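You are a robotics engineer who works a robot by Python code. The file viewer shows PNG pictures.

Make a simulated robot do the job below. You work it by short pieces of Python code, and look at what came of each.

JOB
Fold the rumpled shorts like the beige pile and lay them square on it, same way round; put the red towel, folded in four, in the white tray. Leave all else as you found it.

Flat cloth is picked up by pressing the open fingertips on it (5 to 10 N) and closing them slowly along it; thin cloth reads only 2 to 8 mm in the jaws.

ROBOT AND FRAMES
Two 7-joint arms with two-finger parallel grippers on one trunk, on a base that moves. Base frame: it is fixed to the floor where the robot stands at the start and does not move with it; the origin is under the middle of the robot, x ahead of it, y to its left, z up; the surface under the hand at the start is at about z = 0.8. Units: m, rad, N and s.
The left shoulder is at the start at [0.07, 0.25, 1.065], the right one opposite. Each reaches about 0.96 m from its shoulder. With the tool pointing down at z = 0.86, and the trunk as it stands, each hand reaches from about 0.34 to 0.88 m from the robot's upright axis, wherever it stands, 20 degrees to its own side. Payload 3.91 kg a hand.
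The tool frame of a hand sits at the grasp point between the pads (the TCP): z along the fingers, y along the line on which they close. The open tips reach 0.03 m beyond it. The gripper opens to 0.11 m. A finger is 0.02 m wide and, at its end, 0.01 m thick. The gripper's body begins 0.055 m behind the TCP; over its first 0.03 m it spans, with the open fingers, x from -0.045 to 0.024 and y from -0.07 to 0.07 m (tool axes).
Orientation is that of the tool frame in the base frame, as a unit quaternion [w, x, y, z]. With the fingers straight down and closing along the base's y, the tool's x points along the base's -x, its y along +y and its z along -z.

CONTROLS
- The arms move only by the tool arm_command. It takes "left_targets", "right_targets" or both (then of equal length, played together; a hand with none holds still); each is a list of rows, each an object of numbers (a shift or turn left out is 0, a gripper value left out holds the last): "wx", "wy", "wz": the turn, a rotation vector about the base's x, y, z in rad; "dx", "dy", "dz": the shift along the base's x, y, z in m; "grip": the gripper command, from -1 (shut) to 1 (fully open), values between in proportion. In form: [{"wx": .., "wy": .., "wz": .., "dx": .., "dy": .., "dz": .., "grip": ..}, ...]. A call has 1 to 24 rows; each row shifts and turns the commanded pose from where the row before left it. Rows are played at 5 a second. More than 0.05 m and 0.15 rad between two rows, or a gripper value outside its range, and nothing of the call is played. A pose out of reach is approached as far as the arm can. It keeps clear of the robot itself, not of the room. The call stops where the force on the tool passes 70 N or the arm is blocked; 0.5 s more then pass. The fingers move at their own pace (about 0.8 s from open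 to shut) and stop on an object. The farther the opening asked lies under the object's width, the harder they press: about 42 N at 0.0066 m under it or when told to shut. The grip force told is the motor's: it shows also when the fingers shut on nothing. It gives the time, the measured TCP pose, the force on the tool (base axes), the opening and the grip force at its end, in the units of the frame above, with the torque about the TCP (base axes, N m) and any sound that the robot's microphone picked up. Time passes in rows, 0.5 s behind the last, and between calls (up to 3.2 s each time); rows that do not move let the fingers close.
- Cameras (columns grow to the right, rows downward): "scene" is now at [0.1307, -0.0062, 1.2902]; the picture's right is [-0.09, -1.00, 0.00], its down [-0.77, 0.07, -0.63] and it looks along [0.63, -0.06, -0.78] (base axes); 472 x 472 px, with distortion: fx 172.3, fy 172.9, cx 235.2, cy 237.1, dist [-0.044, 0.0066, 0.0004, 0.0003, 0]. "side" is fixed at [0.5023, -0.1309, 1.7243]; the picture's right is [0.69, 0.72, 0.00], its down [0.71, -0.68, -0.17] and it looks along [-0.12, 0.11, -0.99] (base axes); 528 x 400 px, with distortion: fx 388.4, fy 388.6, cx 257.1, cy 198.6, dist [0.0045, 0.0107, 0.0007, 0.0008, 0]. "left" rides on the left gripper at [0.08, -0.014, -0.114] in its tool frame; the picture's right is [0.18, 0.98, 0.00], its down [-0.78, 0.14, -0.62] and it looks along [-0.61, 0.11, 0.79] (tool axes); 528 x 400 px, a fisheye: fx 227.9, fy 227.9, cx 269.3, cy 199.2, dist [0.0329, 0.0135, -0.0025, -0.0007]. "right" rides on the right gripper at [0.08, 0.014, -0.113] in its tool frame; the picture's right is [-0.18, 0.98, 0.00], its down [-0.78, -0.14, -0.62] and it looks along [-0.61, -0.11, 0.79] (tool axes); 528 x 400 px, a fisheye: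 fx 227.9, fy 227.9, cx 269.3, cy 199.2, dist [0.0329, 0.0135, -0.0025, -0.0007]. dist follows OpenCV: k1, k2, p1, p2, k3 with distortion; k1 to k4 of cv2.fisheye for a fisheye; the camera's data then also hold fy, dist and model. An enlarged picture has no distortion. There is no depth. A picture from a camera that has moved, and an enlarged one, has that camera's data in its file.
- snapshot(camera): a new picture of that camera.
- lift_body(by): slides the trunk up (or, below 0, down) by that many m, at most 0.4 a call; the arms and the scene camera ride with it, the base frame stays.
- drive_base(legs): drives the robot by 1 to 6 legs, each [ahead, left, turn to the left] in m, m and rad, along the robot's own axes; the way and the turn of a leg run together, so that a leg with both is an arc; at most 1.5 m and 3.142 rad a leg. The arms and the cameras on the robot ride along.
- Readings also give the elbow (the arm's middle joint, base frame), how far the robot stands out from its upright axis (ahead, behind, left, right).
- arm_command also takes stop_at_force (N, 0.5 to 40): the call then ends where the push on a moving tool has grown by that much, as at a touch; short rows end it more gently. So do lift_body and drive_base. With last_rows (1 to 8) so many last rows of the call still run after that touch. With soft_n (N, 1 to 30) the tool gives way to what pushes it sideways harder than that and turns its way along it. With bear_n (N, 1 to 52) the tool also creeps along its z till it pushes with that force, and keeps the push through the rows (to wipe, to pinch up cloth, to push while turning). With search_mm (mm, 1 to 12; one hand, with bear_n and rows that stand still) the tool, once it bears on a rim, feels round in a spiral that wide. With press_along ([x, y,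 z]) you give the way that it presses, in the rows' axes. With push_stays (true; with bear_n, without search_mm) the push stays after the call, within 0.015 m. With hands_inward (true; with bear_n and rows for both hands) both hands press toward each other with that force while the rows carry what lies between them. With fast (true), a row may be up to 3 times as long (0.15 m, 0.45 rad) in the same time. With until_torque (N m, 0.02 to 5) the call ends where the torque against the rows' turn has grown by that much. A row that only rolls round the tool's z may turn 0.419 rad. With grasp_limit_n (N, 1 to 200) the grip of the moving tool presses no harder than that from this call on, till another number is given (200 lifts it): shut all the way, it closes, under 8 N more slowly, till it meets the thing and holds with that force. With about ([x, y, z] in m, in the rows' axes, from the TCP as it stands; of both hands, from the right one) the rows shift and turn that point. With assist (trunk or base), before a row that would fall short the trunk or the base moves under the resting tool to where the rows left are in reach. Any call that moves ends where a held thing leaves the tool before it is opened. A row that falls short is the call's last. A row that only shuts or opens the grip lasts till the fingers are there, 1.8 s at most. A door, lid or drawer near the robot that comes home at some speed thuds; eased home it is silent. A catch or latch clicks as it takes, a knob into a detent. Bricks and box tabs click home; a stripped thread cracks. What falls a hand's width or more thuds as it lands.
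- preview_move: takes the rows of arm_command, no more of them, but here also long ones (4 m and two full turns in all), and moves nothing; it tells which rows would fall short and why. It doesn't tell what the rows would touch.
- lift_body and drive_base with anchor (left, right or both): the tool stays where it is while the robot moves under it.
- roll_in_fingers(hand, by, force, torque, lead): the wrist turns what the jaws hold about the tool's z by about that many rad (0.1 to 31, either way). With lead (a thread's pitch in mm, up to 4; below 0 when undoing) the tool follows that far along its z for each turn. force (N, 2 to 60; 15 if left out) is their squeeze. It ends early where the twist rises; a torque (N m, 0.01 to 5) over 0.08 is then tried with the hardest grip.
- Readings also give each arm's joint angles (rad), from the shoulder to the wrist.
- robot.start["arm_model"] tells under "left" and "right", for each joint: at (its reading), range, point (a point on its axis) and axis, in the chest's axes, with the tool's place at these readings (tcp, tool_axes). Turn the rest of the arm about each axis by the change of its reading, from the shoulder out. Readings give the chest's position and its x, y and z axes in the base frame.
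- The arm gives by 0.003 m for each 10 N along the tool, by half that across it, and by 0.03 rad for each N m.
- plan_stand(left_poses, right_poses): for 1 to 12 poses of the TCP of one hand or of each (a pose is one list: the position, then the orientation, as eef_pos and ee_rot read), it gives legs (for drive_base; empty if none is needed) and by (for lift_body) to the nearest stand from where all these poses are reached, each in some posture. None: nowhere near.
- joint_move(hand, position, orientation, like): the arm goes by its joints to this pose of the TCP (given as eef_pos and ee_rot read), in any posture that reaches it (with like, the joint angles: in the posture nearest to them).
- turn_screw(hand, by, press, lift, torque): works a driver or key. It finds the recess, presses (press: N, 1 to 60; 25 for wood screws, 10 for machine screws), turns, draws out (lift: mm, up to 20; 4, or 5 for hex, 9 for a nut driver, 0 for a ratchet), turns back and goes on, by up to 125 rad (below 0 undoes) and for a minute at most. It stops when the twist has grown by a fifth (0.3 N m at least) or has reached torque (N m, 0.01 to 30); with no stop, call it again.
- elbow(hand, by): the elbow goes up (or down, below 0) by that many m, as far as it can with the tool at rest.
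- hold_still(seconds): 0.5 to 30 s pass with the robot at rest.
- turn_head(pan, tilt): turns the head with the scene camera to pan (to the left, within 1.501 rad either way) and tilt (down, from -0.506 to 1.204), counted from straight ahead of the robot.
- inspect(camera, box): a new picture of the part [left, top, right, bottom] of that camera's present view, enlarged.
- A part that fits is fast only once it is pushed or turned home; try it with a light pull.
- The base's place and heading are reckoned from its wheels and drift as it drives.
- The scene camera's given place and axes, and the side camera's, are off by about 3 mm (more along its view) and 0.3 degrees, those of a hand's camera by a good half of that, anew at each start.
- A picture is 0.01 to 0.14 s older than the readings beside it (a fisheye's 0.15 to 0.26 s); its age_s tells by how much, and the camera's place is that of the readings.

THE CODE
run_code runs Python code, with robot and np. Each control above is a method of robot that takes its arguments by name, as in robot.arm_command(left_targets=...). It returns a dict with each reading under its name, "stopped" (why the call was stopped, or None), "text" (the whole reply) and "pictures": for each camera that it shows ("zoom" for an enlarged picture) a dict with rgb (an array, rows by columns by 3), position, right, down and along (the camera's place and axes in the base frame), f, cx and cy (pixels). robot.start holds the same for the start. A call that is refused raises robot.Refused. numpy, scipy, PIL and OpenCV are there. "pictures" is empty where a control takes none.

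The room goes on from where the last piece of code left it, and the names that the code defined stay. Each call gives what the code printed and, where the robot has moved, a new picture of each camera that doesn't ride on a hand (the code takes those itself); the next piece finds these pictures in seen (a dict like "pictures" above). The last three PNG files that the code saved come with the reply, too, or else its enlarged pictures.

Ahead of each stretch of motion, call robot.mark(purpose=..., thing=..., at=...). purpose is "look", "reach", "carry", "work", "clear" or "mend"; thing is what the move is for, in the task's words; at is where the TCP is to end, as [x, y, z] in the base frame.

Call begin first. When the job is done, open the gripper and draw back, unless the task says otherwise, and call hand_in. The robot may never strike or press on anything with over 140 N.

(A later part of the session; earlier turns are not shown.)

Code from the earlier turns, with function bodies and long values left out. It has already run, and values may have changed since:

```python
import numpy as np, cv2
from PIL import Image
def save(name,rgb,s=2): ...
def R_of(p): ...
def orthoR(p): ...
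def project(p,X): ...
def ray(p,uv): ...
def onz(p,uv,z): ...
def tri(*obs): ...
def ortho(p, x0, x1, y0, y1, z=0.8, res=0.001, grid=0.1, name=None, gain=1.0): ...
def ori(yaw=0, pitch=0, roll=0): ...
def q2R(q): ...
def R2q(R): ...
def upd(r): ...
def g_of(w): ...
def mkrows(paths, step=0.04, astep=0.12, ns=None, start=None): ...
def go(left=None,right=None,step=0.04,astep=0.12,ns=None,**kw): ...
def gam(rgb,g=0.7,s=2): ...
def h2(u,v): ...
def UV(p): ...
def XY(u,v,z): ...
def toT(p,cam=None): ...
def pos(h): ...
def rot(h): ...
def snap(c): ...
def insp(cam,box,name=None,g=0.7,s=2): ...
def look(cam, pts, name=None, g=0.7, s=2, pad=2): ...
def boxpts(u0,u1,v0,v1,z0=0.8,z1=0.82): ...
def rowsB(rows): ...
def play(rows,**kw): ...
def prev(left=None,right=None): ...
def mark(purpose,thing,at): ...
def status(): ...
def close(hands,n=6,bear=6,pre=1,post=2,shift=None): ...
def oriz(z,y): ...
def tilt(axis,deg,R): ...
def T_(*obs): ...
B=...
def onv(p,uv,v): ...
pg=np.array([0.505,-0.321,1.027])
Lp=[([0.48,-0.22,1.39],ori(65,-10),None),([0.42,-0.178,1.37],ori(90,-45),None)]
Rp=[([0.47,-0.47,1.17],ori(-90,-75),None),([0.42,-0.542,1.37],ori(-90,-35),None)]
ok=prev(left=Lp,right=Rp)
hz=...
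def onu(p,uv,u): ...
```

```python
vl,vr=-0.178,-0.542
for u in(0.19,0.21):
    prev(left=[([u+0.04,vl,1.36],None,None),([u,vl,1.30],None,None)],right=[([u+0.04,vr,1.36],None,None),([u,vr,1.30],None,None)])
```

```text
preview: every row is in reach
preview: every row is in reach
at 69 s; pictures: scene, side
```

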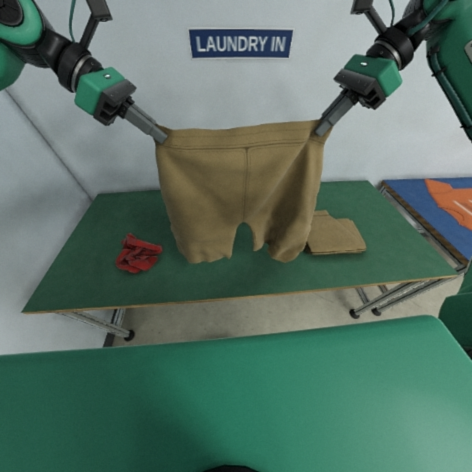

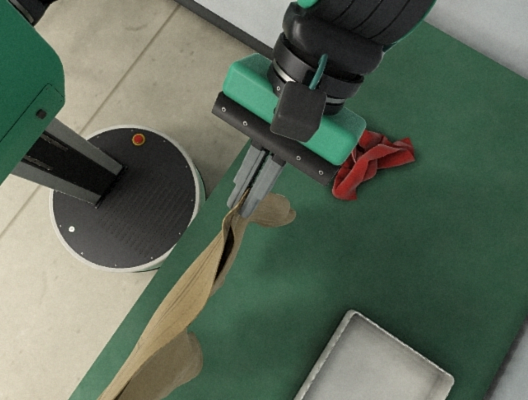

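```python
RL=ori(90,-40); RR=ori(-90,-35)
def both(pts,RLs=None,RRs=None,vl=vl,vr=vr):
    L=[([p[0],vl,p[1]],None if RLs is None else RLs[i],None) for i,p in enumerate(pts)]
    R=[([p[0],vr,p[1]],None if RRs is None else RRs[i],None) for i,p in enumerate(pts)]
    return dict(left=L,right=R)
pts=[(0.22,1.37),(0.185,1.34),(0.18,1.25),(0.18,1.10)]
a=both(pts,[RL]*4,[RR]*4)
if prev(**a):
    mark('work','rumpled shorts',[0.64,vr,0.838])
    go(**a,step=[0.025,0.015,0.02,0.035]); status()
    upd(robot.lift_body(by=-0.12)); status()
    Image.fromarray(np.vstack([gam(snap('left')['rgb'],0.8,1.5),gam(snap('right')['rgb'],0.8,1.5)])).save('z3.png')
```

```text
preview: left hand would fall short: row 3, 4 (row 3: joint 4, 7 at its end (1 is at the shoulder); short by 0.051 m and 0.0 rad; the last pose is in reach with the trunk moved by 0.2 m; with assist the robot looks for a place from which the rows are in reach)
right hand would fall short: row 3, 4 (row 3: joint 4 at its end (1 is at the shoulder); short by 0.016 m and 0.0 rad; the last pose is in reach with the trunk moved by -0.2 m; with assist the robot looks for a place from which the rows are in reach)
at 69 s; pictures: scene, side
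```

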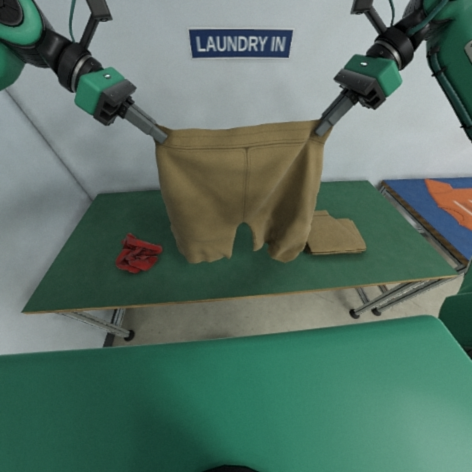

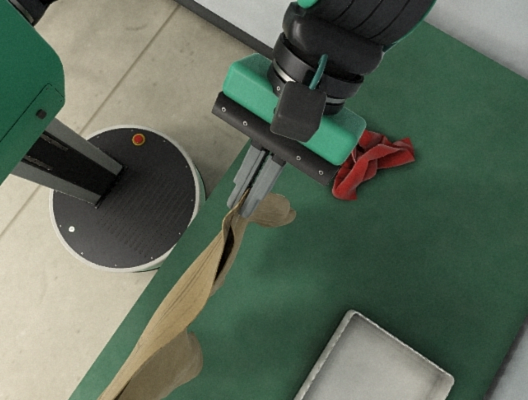

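```python
RL=tilt([0,1,0],28,ori(90,-35)); RR=tilt([0,1,0],28,ori(-90,-35))
RL0=tilt([0,1,0],12,ori(90,-45)); RR0=tilt([0,1,0],12,ori(-90,-40))
pts=[(0.23,1.365),(0.195,1.33),(0.19,1.25),(0.19,1.10)]
a=both(pts,[RL0,RL0,RL,RL],[RR0,RR0,RR,RR])
ok=prev(**a)
pts2=[(0.23,1.365),(0.195,1.33),(0.19,1.25),(0.19,1.10),(0.2,0.95),(0.3,0.88),(0.55,0.86)]
prev(**both(pts2,[RL0,RL0]+[RL]*5,[RR0,RR0]+[RR]*5))
```

```text
preview: every row is in reach
preview: every row is in reach
at 69 s; pictures: scene, side
```

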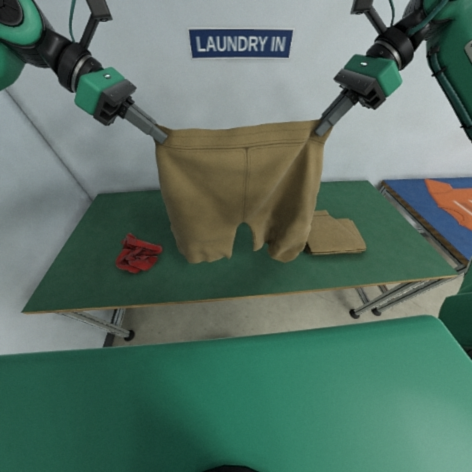

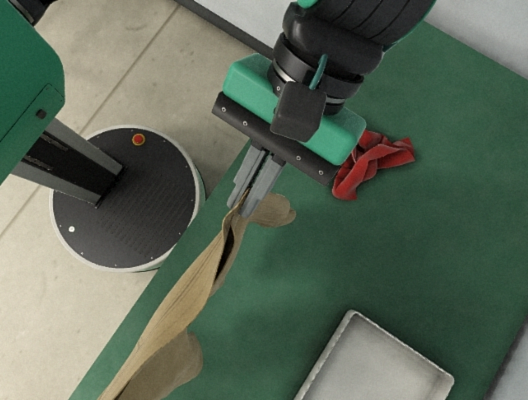

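```python
mark('work','rumpled shorts',[0.64,vr,0.838])
go(**a,step=[0.025,0.015,0.02,0.035]); status()
upd(robot.lift_body(by=-0.12)); status()
Image.fromarray(np.vstack([gam(snap('left')['rgb'],0.8,1.5),gam(snap('right')['rgb'],0.8,1.5)])).save('z3.png')
```

```text
note: ["left joints allow a turn about the tool's z of: [6.109, -0.175]", "right joints allow a turn about the tool's z of: [3.491, -2.443]"]
t 74.1 stopped: None
left [ 0.1894 -0.178   1.1001] z [-0.38 -0.58 -0.72] y [-0.89 -0.    0.46] F [-0.5 -2.6 -1.5] w 0.003 gf 42.1 q [ 1.74  1.08 -1.85  2.48  2.14 -0.93  2.87] elb [0.18 0.29 1.29]
right [ 0.1887 -0.5408  1.1   ] z [-0.38  0.58 -0.72] y [ 0.89  0.   -0.46] F [ 0.5  1.2 -1.4] w 0.003 gf 41.7 q [ 1.24  1.45 -1.32  2.44 -0.93  1.28 -0.54] elb [ 0.04 -0.95  1.25]
t 76.2 stopped: None
left [ 0.1882 -0.1778  0.9808] z [-0.38 -0.58 -0.72] y [-0.89 -0.    0.46] F [-0.8 -2.8 -1.5] w 0.003 gf 42.3 q [ 1.75  1.08 -1.86  2.48  2.15 -0.92  2.87] elb [0.17 0.29 1.17]
right [ 0.1878 -0.5408  0.9811] z [-0.38  0.58 -0.72] y [ 0.89  0.   -0.46] F [ 0.1  1.5 -1.8] w 0.003 gf 41.8 q [ 1.33  1.45 -1.4   2.44 -0.92  1.27 -0.55] elb [ 0.04 -0.95  1.13]
at 76 s; pictures: scene, side, z3.png
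```

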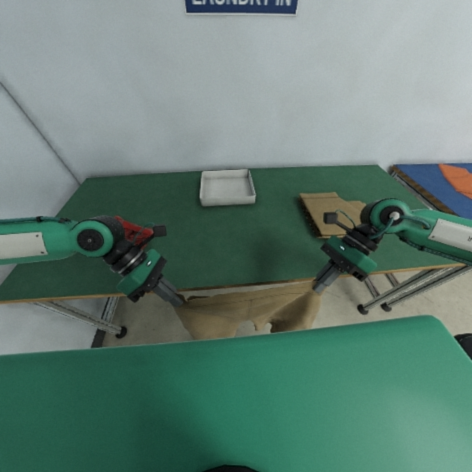

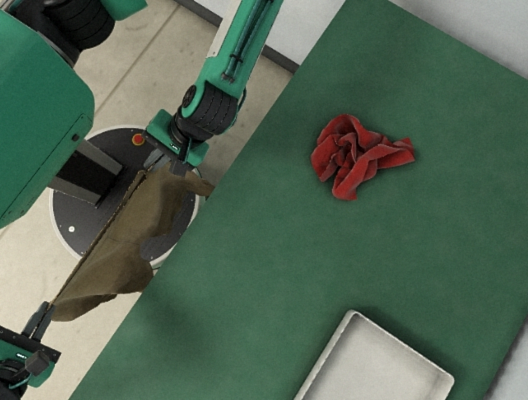

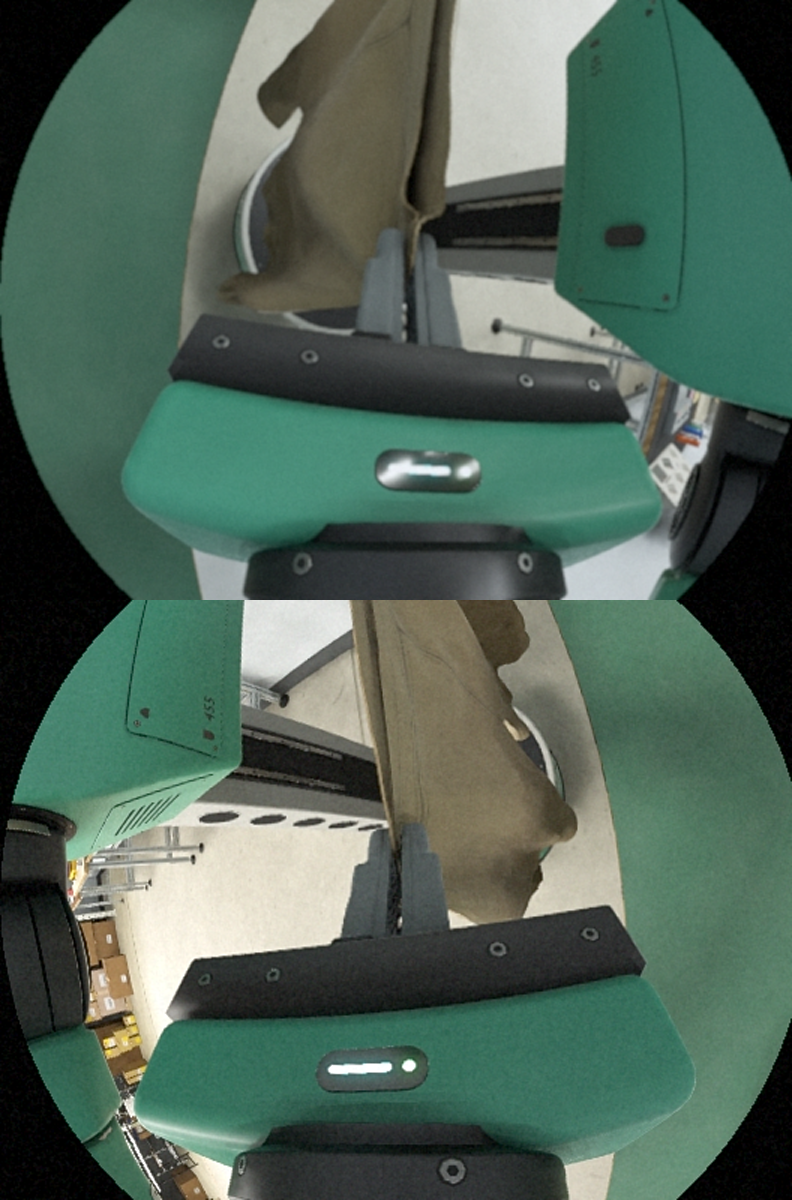

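```python
RLe=tilt([0,1,0],22,ori(90,-35)); RRe=tilt([0,1,0],22,ori(-90,-35))
pts=[(0.215,0.925),(0.26,0.895),(0.34,0.878),(0.58,0.866),(0.632,0.848)]
a=both(pts,[RL,RL,RL,RLe,RLe],[RR,RR,RR,RRe,RRe])
if prev(**a):
    mark('work','rumpled shorts',[0.632,vr,0.848])
    go(**a,step=0.023); status()
    sz=snap('side'); hz=look('scene',boxpts(0.2,0.70,-0.68,-0.04),'z2.png')
    ortho(hz,0.15,0.75,-0.72,0.0,z=0.805,res=0.0007,name='o2.png',grid=0.05,gain=1.4)
```

```text
preview: every row is in reach
note: ["left joints allow a turn about the tool's z of: [5.061, -1.222]", "right joints allow a turn about the tool's z of: [4.363, -1.745]"]
t 83.5 stopped: None
left [ 0.6327 -0.1785  0.8473] z [-0.32 -0.57 -0.76] y [-0.92  0.    0.38] F [-0.9 -1.5 -0.6] w 0.003 gf 42.1 q [ 1.42  0.33 -1.72  0.74  2.33 -1.45  1.97] elb [0.35 0.06 1.08]
right [ 0.6337 -0.543   0.8463] z [-0.31  0.57 -0.76] y [ 0.93  0.   -0.38] F [-0.6  0.4 -0.5] w 0.003 gf 42.0 q [ 1.32  0.47 -1.44  0.7  -1.05  1.61 -1.26] elb [ 0.33 -0.72  1.06]
at 84 s; pictures: scene, side, z2.png, o2.png
```

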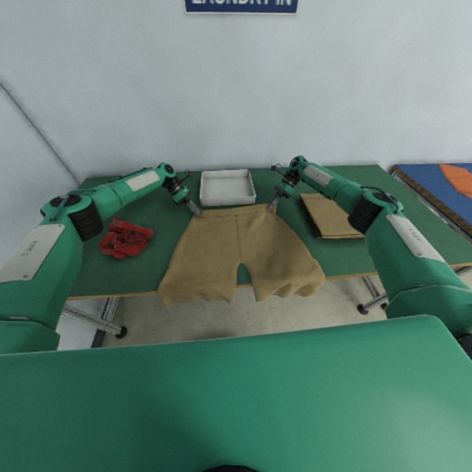

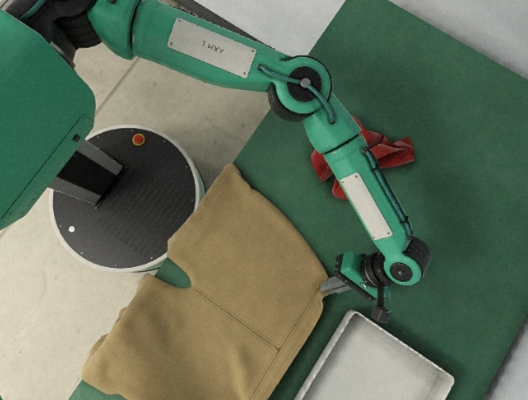

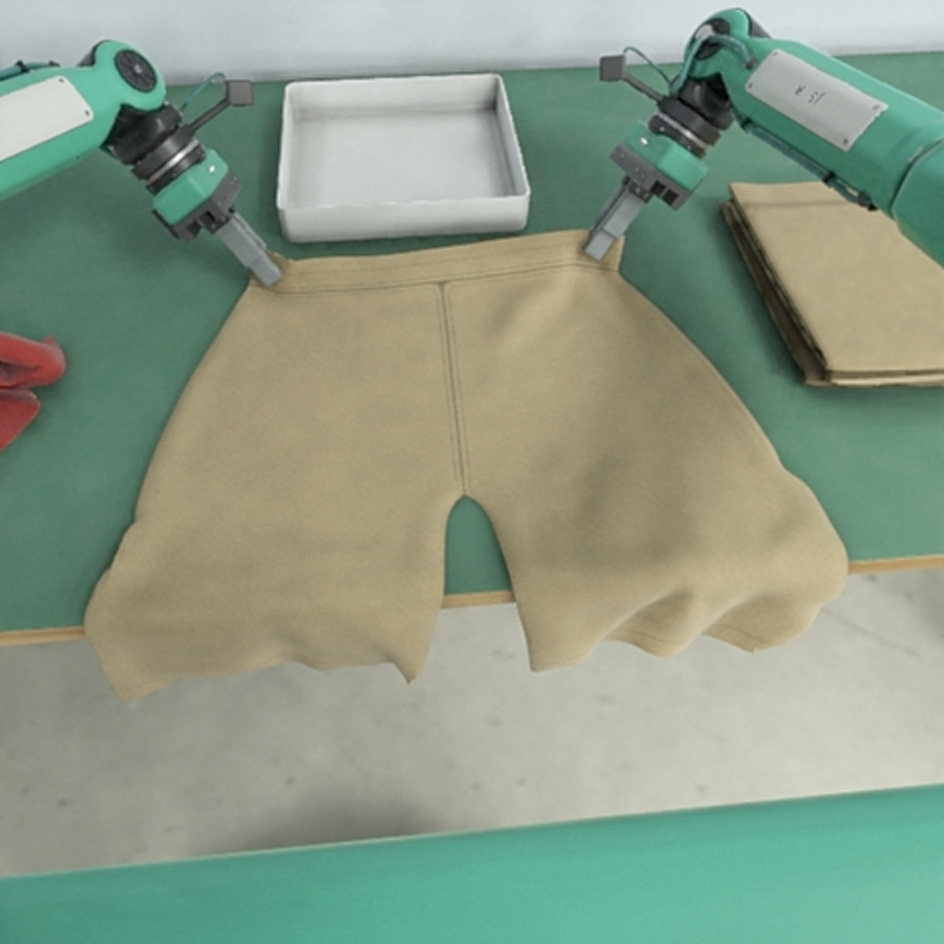

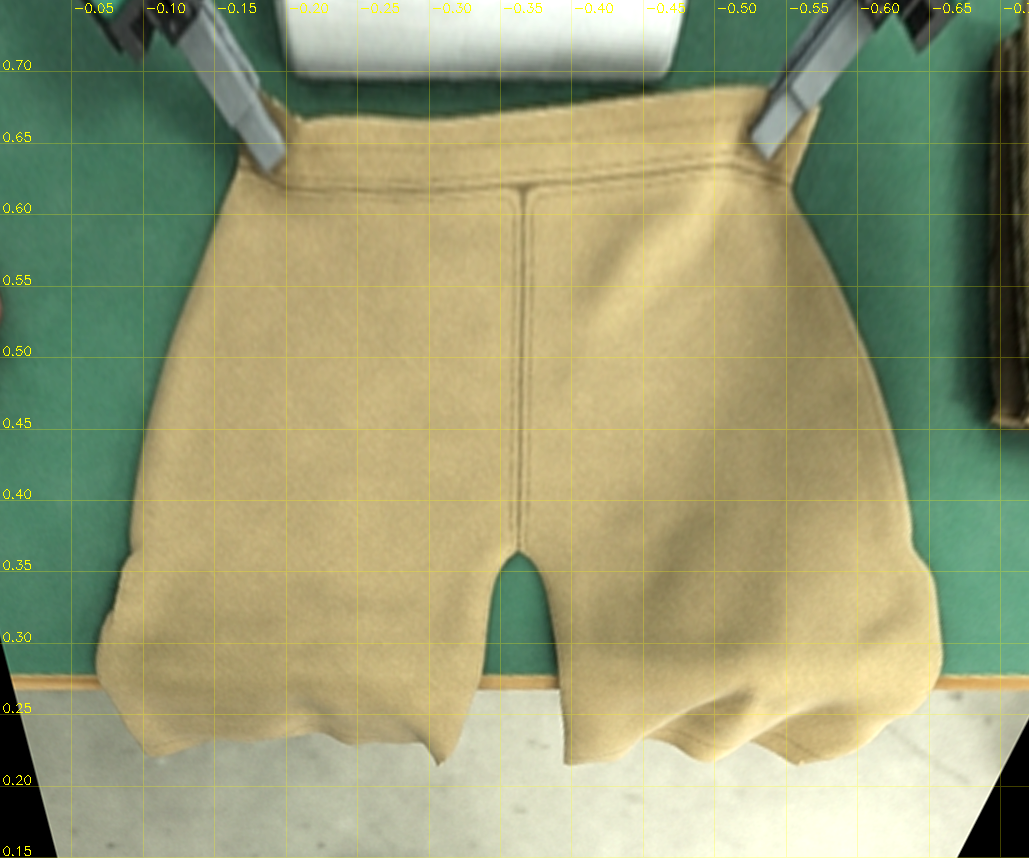

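```python
gw=g_of(0.022)
Lp=[([0.634,-0.178,0.85],None,gw),([0.645,-0.145,0.885],tilt([0,1,0],10,ori(90,-35)),gw),([0.56,-0.08,0.94],ori(55,-10),g_of(0.04)),([0.33,-0.10,0.92],ori(0,0),g_of(0.04))]
Rp=[([0.634,-0.542,0.85],None,gw),([0.645,-0.575,0.885],tilt([0,1,0],10,ori(-90,-35)),gw),([0.63,-0.52,0.94],ori(-60,-10),g_of(0.04)),([0.63,-0.24,0.93],ori(0,12),g_of(0.04))]
ok=prev(left=Lp,right=Rp)
# the fold itself, from there
def foldpath(n=8,H=0.9):
    L=[];R=[]
    for k in range(n+1):
        a=np.pi*k/n; f=k/n
        L.append(([0.32,-0.365+0.255*np.cos(a),0.84+0.21*np.sin(a)+0.015*f],ori(0,0,-20*min(1,2*f)),None))
        R.append(([0.64,-0.365+0.165*np.cos(a),0.84+0.14*np.sin(a)+0.015*f],ori(0,12,25*f),None))
    return L,R
FL,FR=foldpath()
prev(left=Lp+FL,right=Rp+FR)
```

```text
preview: every row is in reach
preview: every row is in reach
at 84 s; pictures: scene, side
```

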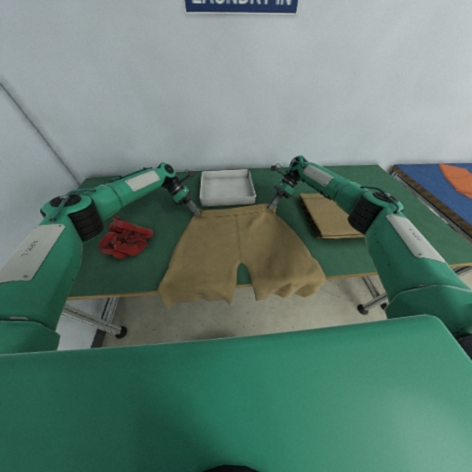

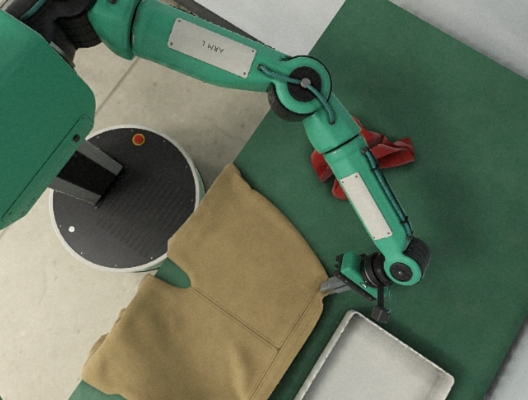

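```python
mark('clear','rumpled shorts',[0.645,-0.575,0.885])
rows=mkrows({'left':Lp,'right':Rp},step=[0.02,0.02,0.04,0.045],astep=0.14,ns=[2,0,0,0])
n0=5
play({h:rows[h][:n0] for h in rows})
mark('reach','rumpled shorts',[0.64,-0.195,0.835])
play({h:rows[h][n0:] for h in rows}); status()
sz=look('side',boxpts(0.25,0.70,-0.55,-0.04)); hz=look('scene',boxpts(0.2,0.70,-0.68,-0.04),'z2.png')
ortho(hz,0.15,0.75,-0.72,0.0,z=0.806,res=0.0007,name='o2.png',grid=0.05,gain=1.4)
rz=look('right',boxpts(0.58,0.70,-0.30,-0.13)); lz=look('left',boxpts(0.26,0.40,-0.18,-0.04))
a=ortho(rz,0.56,0.72,-0.30,-0.12,z=0.807,res=0.0003,grid=0.02,gain=1.1); b=ortho(lz,0.25,0.41,-0.20,-0.02,z=0.807,res=0.0003,grid=0.02,gain=1.4)
Image.fromarray(np.hstack([b[:530],a[:530]])).save('o1.png')
```

```text
note: ["left joints allow a turn about the tool's z of: [4.887, -1.222]", "right joints allow a turn about the tool's z of: [4.538, -1.745]"]
note: ["left joints allow a turn about the tool's z of: [4.363, -1.571]", "right joints allow a turn about the tool's z of: [5.411, -0.873]"]
t 89.8 stopped: None
left [ 0.3293 -0.1004  0.9192] z [-0.01 -0.   -1.  ] y [ 0.  1. -0.] F [ 0.1 -0.  -0.3] w 0.04 gf 0.1 q [ 1.81  0.89 -1.95  2.28  1.57 -1.33  1.35] elb [0.23 0.25 1.2 ]
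right [ 0.628  -0.24    0.9313] z [ 0.21  0.   -0.98] y [-0.  1.  0.] F [-0.4 -0.9  0.5] w 0.04 gf 0.0 q [ 1.58  0.03 -1.66  1.04 -1.7   1.38 -2.1 ] elb [ 0.37 -0.54  1.15]
at 90 s; pictures: scene, side, z2.png, o2.png, o1.png
```

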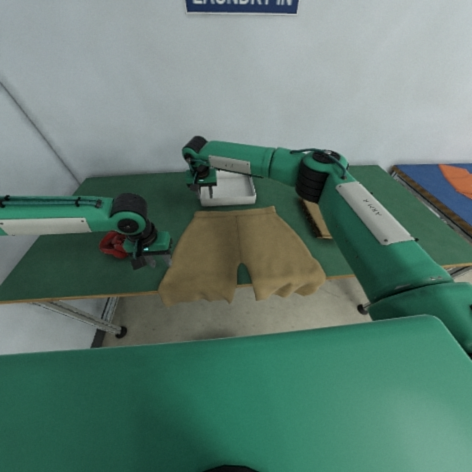

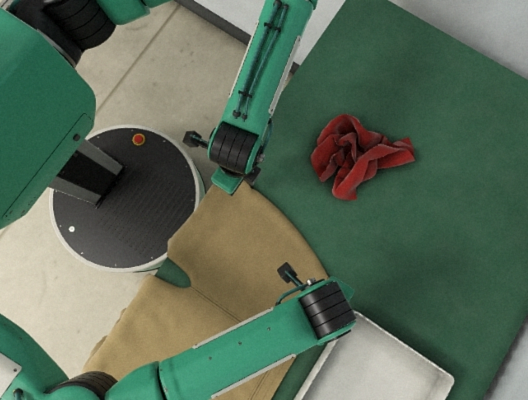

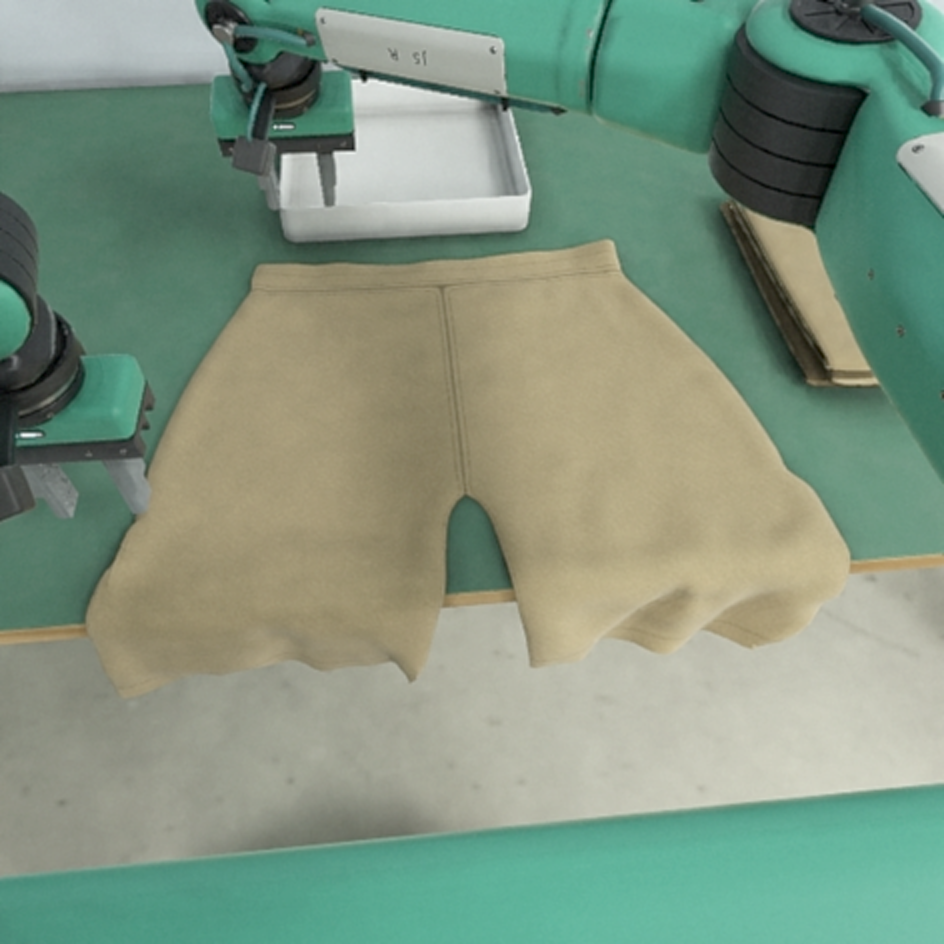

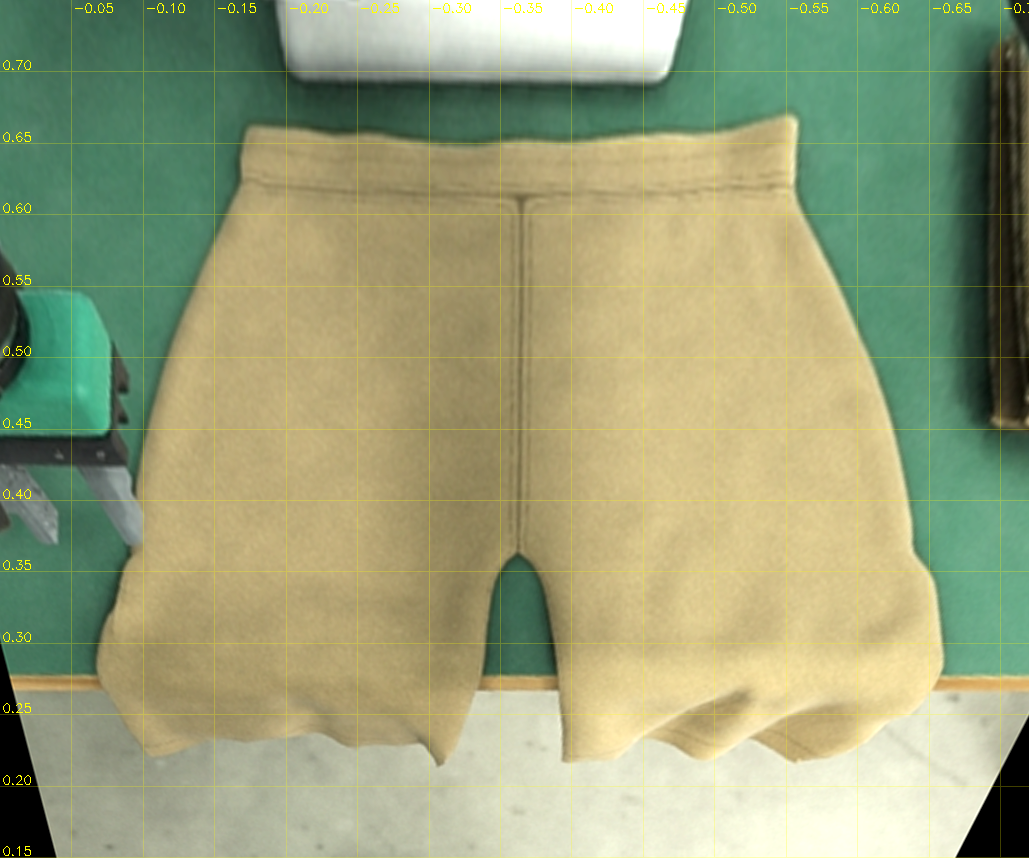

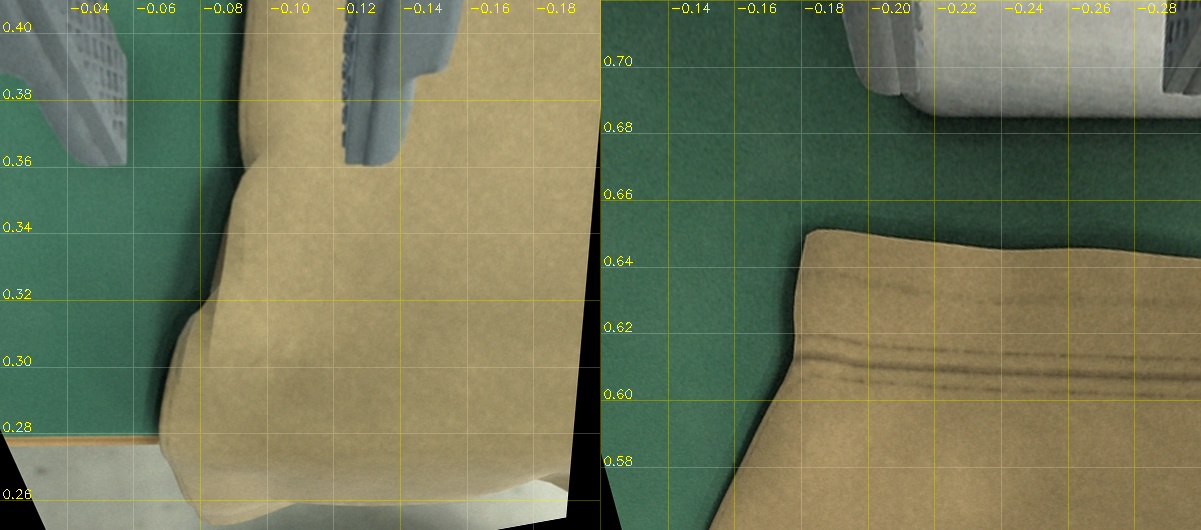

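```python
mark('reach','rumpled shorts',[0.632,-0.229,0.836])
go(left=[([0.322,-0.112,0.87],ori(0,0),None),([0.322,-0.112,0.841],None,None)],right=[([0.632,-0.21,0.875],ori(0,6),None),([0.632,-0.209,0.842],None,None)],step=[0.025,0.015]); status()
close(['left','right'],n=6,bear=7,pre=4,post=2,shift={'left':[0,-0.017,0],'right':[0,-0.017,0]}); status()
rz=look('right',boxpts(0.58,0.70,-0.28,-0.16,0.8,0.85)); lz=look('left',boxpts(0.27,0.39,-0.18,-0.06,0.8,0.85))
Image.fromarray(np.hstack([gam(lz['rgb'],0.8,1.3),gam(rz['rgb'],0.8,1.3)])).save('z1.png')
```

```text
note: ["left joints allow a turn about the tool's z of: [4.363, -1.571]", "right joints allow a turn about the tool's z of: [5.236, -0.698]"]
t 91.8 stopped: None
left [ 0.3215 -0.112   0.841 ] z [-0. -0. -1.] y [ 0.  1. -0.] F [-0.1 -0.2  0.6] w 0.04 gf 0.0 q [ 1.66  0.83 -2.03  2.25  1.36 -1.23  1.44] elb [0.25 0.23 1.16]
right [ 0.6323 -0.2092  0.8423] z [ 0.1  -0.01 -0.99] y [-0.    1.   -0.01] F [-0.4 -1.   0.4] w 0.04 gf 0.0 q [ 1.44 -0.13 -1.69  0.75 -1.67  1.35 -2.24] elb [ 0.36 -0.48  1.09]
note: ["left joints allow a turn about the tool's z of: [4.538, -1.571]", "right joints allow a turn about the tool's z of: [5.236, -0.698]"]
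t 94.4 stopped: None
left [ 0.3223 -0.1288  0.8347] z [ 0.  0. -1.] y [0. 1. 0.] F [0.1 1.6 8.6] w 0.0064 gf 5.0 q [ 1.63  0.78 -2.02  2.23  1.34 -1.23  1.49] elb [0.27 0.21 1.16]
right [ 0.6341 -0.2251  0.8301] z [ 0.11 -0.   -0.99] y [-0.  1. -0.] F [-0.8  0.8  6.1] w 0.0084 gf 16.0 q [ 1.43 -0.1  -1.7   0.78 -1.68  1.33 -2.24] elb [ 0.36 -0.5   1.09]
at 94 s; pictures: scene, side, z1.png
```

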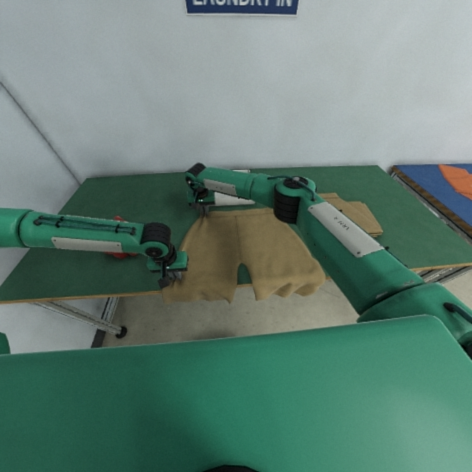

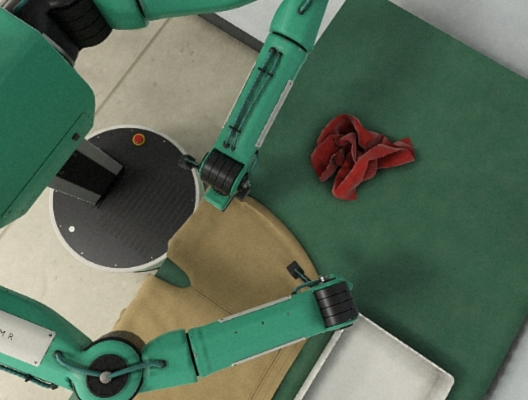

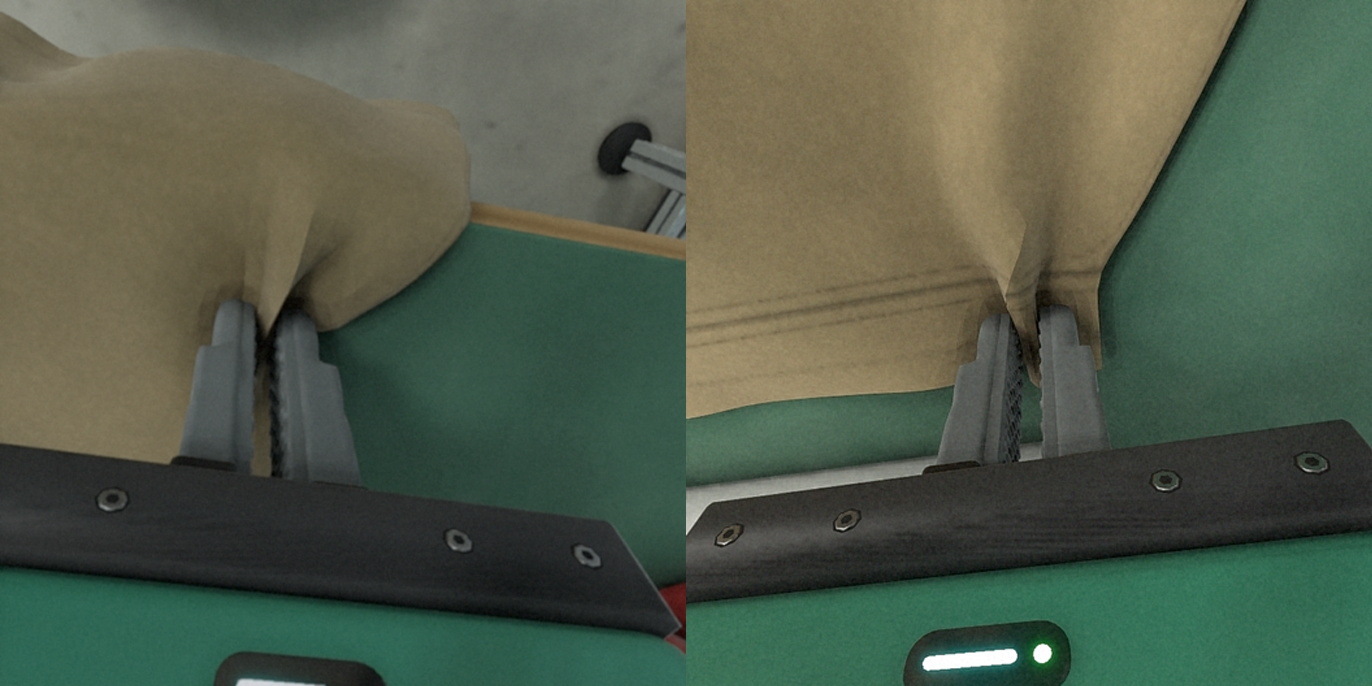

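```python
r=robot.snapshot(camera='scene'); print(list(r.keys())); print(r['text'])
if 'left_grip_width' in r: upd(r)
else: upd(robot.hold_still(seconds=0.5))
status()
rz=look('right',boxpts(0.60,0.67,-0.26,-0.19,0.8,0.84)); lz=look('left',boxpts(0.29,0.36,-0.16,-0.09,0.8,0.84))
Image.fromarray(np.hstack([gam(lz['rgb'],0.7,1.3),gam(rz['rgb'],0.7,1.3)])).save('z1.png')
```

```text
['stopped', 'text', 'taken', 'pictures']
taken
t 94.9 stopped: None
left [ 0.3223 -0.1288  0.8348] z [ 0.  0. -1.] y [0. 1. 0.] F [0.2 1.8 7.6] w 0.0064 gf 4.3 q [ 1.63  0.78 -2.02  2.23  1.34 -1.23  1.49] elb [0.27 0.21 1.16]
right [ 0.6342 -0.2253  0.8301] z [ 0.11 -0.   -0.99] y [-0.  1. -0.] F [-1.   0.9  6.8] w 0.0084 gf 17.0 q [ 1.43 -0.1  -1.7   0.77 -1.68  1.33 -2.24] elb [ 0.36 -0.5   1.09]
at 95 s; pictures: scene, side, z1.png
```

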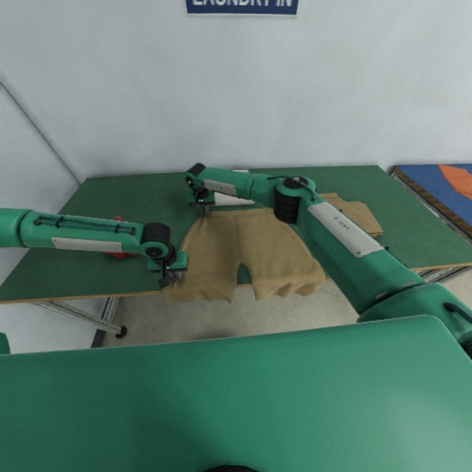

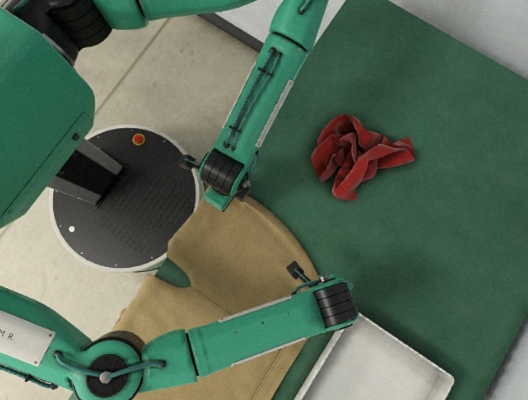

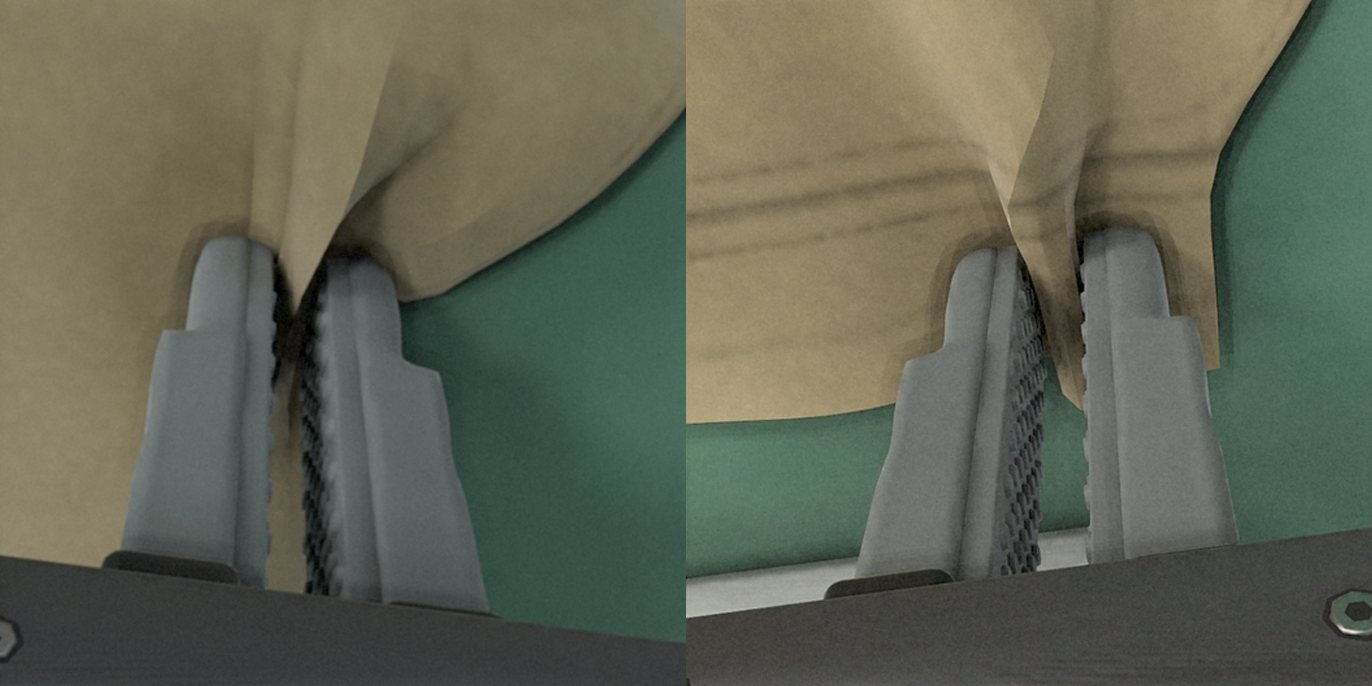

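```python
c=-0.365
def foldpath(n=20):
    L=[];R=[]; pl,pr=pos('left'),pos('right'); sl=pl[1]-c; sr=pr[1]-c
    for k in range(1,n+1):
        f=k/n; f=f-0.5*np.sin(2*np.pi*f)/(2*np.pi); a=np.pi*f
        Rr=ori(0,6,25*f); tipr=np.array([pr[0]+0.003,c+sr*np.cos(a),0.803+0.88*sr*np.sin(a)+0.014*f])
        L.append(([pl[0],c+sl*np.cos(a),0.835+0.88*sl*np.sin(a)+0.016*f],ori(0,0,0),None))
        R.append((tipr-0.03*Rr.as_matrix()[:,2],Rr,None))
    return L,R
FL,FR=foldpath()
if prev(left=FL,right=FR):
    mark('work','rumpled shorts',FR[-1][0])
    go(left=FL,right=FR,step=0.049,astep=0.14); status()
    hz=look('scene',boxpts(0.2,0.70,-0.70,-0.25),'z2.png')
    rz=look('right',boxpts(0.54,0.68,-0.60,-0.34,0.8,0.84)); lz=look('left',boxpts(0.24,0.42,-0.68,-0.45,0.8,0.84))
    Image.fromarray(np.hstack([gam(lz['rgb'],0.7,1.3),gam(rz['rgb'],0.7,1.3)])).save('z1.png')
```

```text
preview: left hand would fall short: row 20 (row 20: the arm would meet the robot's body; short by 0.007 m and 0.0 rad; no clear posture reaches the last pose from here; it does with the base -0.071 m ahead and -0.071 to the left and the trunk moved by 0.15; with assist the robot looks for a place from which the rows are in reach)
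at 95 s; pictures: scene, side
```

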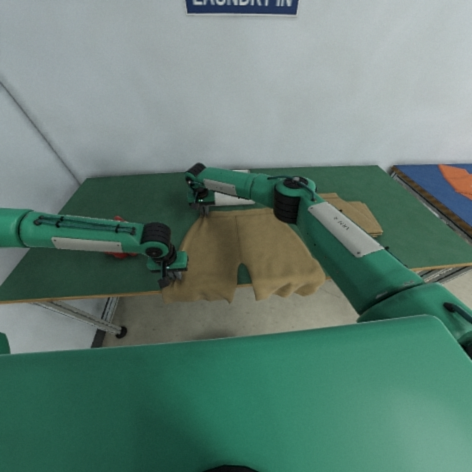

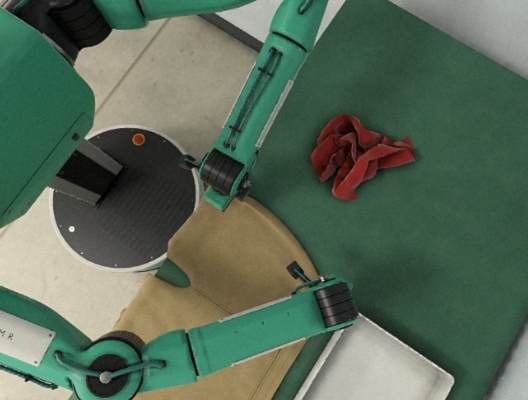

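```python
def foldpath(lroll,n=20):
    L=[];R=[]; pl,pr=pos('left'),pos('right'); sl=pl[1]-c; sr=pr[1]-c
    for k in range(1,n+1):
        f=k/n; f=f-0.5*np.sin(2*np.pi*f)/(2*np.pi); a=np.pi*f
        Rr=ori(0,6,25*f); tipr=np.array([pr[0]+0.003,c+sr*np.cos(a),0.803+0.88*sr*np.sin(a)+0.014*f])
        Rl=ori(0,0,lroll*f); tipl=np.array([pl[0],c+sl*np.cos(a),0.805+0.88*sl*np.sin(a)+0.016*f])
        L.append((tipl-0.03*Rl.as_matrix()[:,2],Rl,None))
        R.append((tipr-0.03*Rr.as_matrix()[:,2],Rr,None))
    return L,R
FL,FR=foldpath(-12)
if prev(left=FL,right=FR):
    mark('work','rumpled shorts',FR[-1][0])
    go(left=FL,right=FR,step=0.049,astep=0.14); status()
    hz=look('scene',boxpts(0.2,0.70,-0.70,-0.25),'z2.png')
    rz=look('right',boxpts(0.54,0.68,-0.60,-0.34,0.8,0.84)); lz=look('left',boxpts(0.24,0.42,-0.68,-0.45,0.8,0.84))
    Image.fromarray(np.hstack([gam(lz['rgb'],0.7,1.3),gam(rz['rgb'],0.7,1.3)])).save('z1.png')
```

```text
preview: every row is in reach
note: ["left joints allow a turn about the tool's z of: [4.712, -1.222]", "right joints allow a turn about the tool's z of: [5.76, -0.175]"]
t 100.2 stopped: None
left [ 0.3216 -0.5972  0.8476] z [ 0.   -0.21 -0.98] y [-0.    0.98 -0.21] F [ 0.7 -0.4  1.7] w 0.004 gf 41.7 q [ 1.6  -0.33 -1.89  1.39  1.62 -1.04  1.72] elb [ 0.34 -0.2   1.15]
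right [ 0.6347 -0.5217  0.8412] z [ 0.1   0.42 -0.9 ] y [-0.04  0.91  0.42] F [-1.2 -1.9  1. ] w 0.008 gf 15.2 q [ 1.3   0.65 -1.44  1.22 -1.43  1.16 -2.68] elb [ 0.29 -0.78  1.06]
at 101 s; pictures: scene, side, z2.png, z1.png
```

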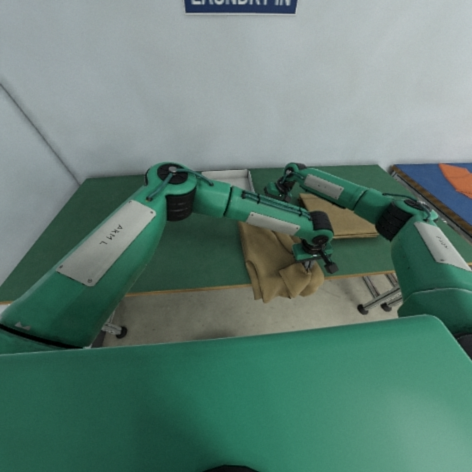

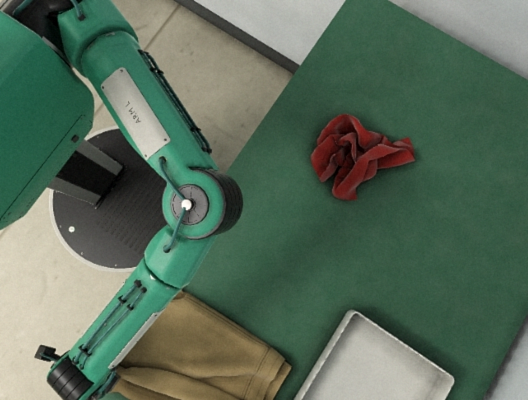

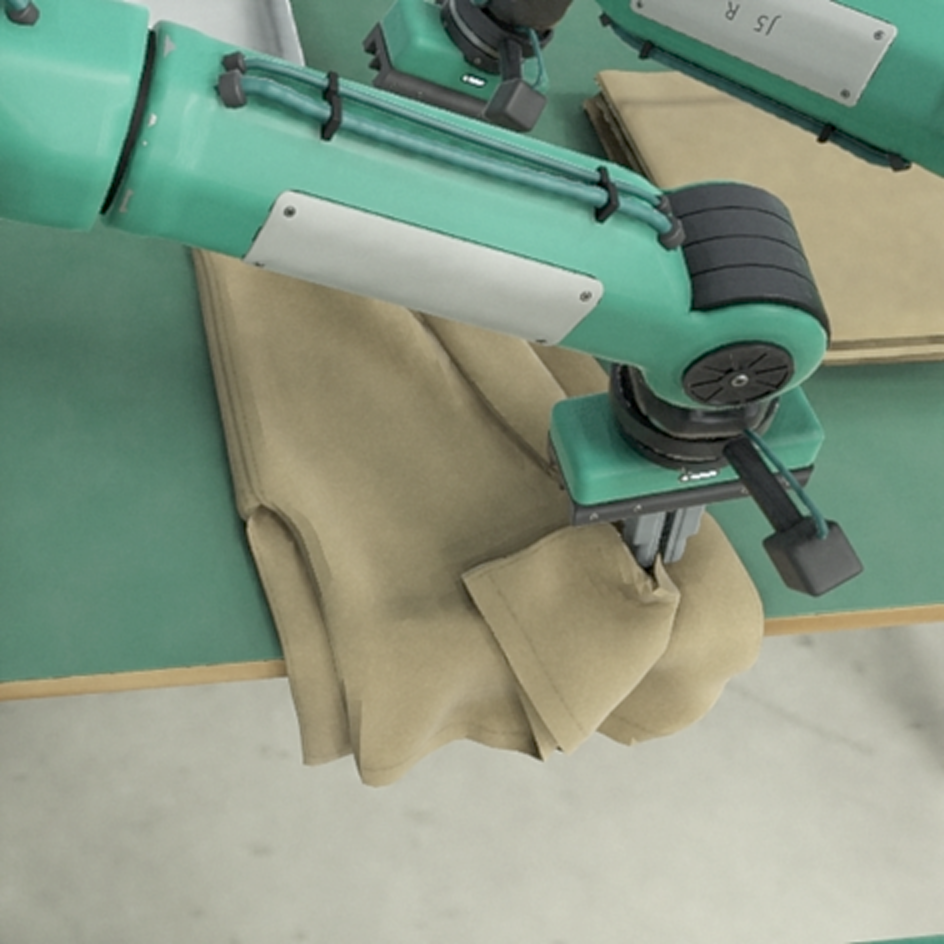

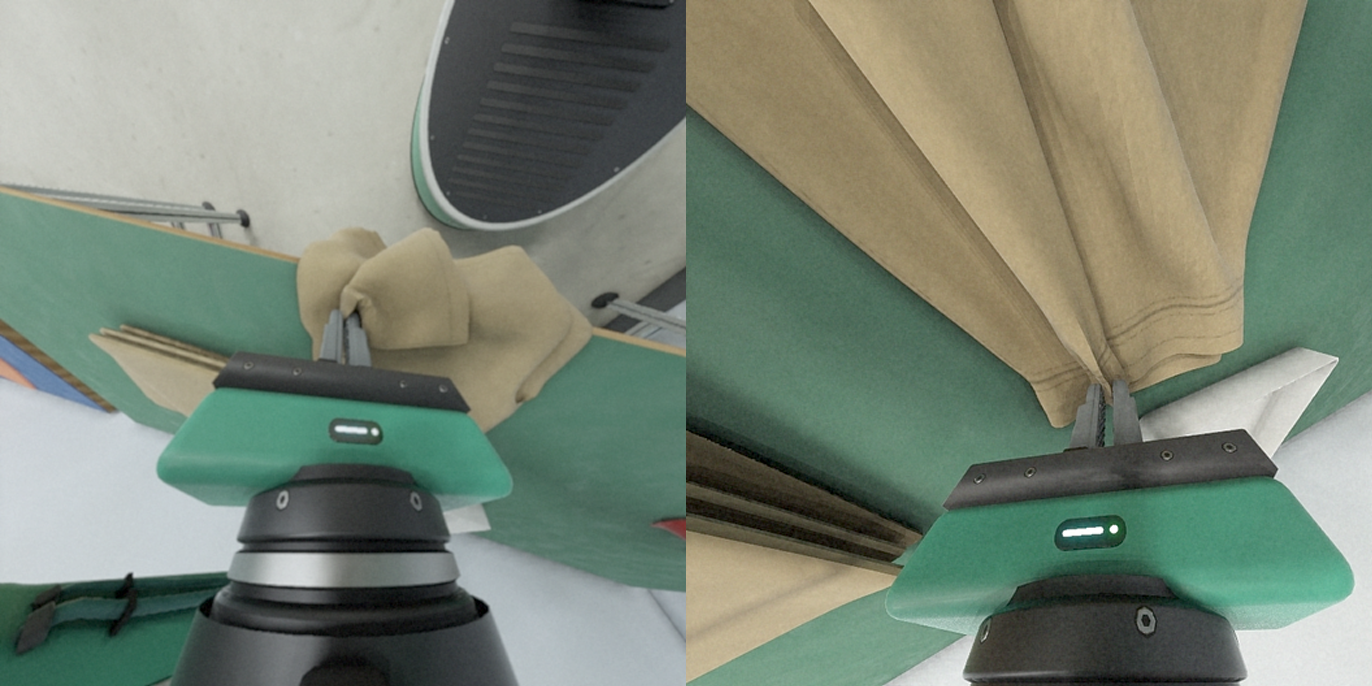

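```python
rz=look('right',boxpts(0.58,0.67,-0.56,-0.40,0.8,0.83),'z1.png')
sz=insp('side',[110,285,300,400],'z2.png')
```

```text
at 101 s; pictures: z1.png, z2.png
```

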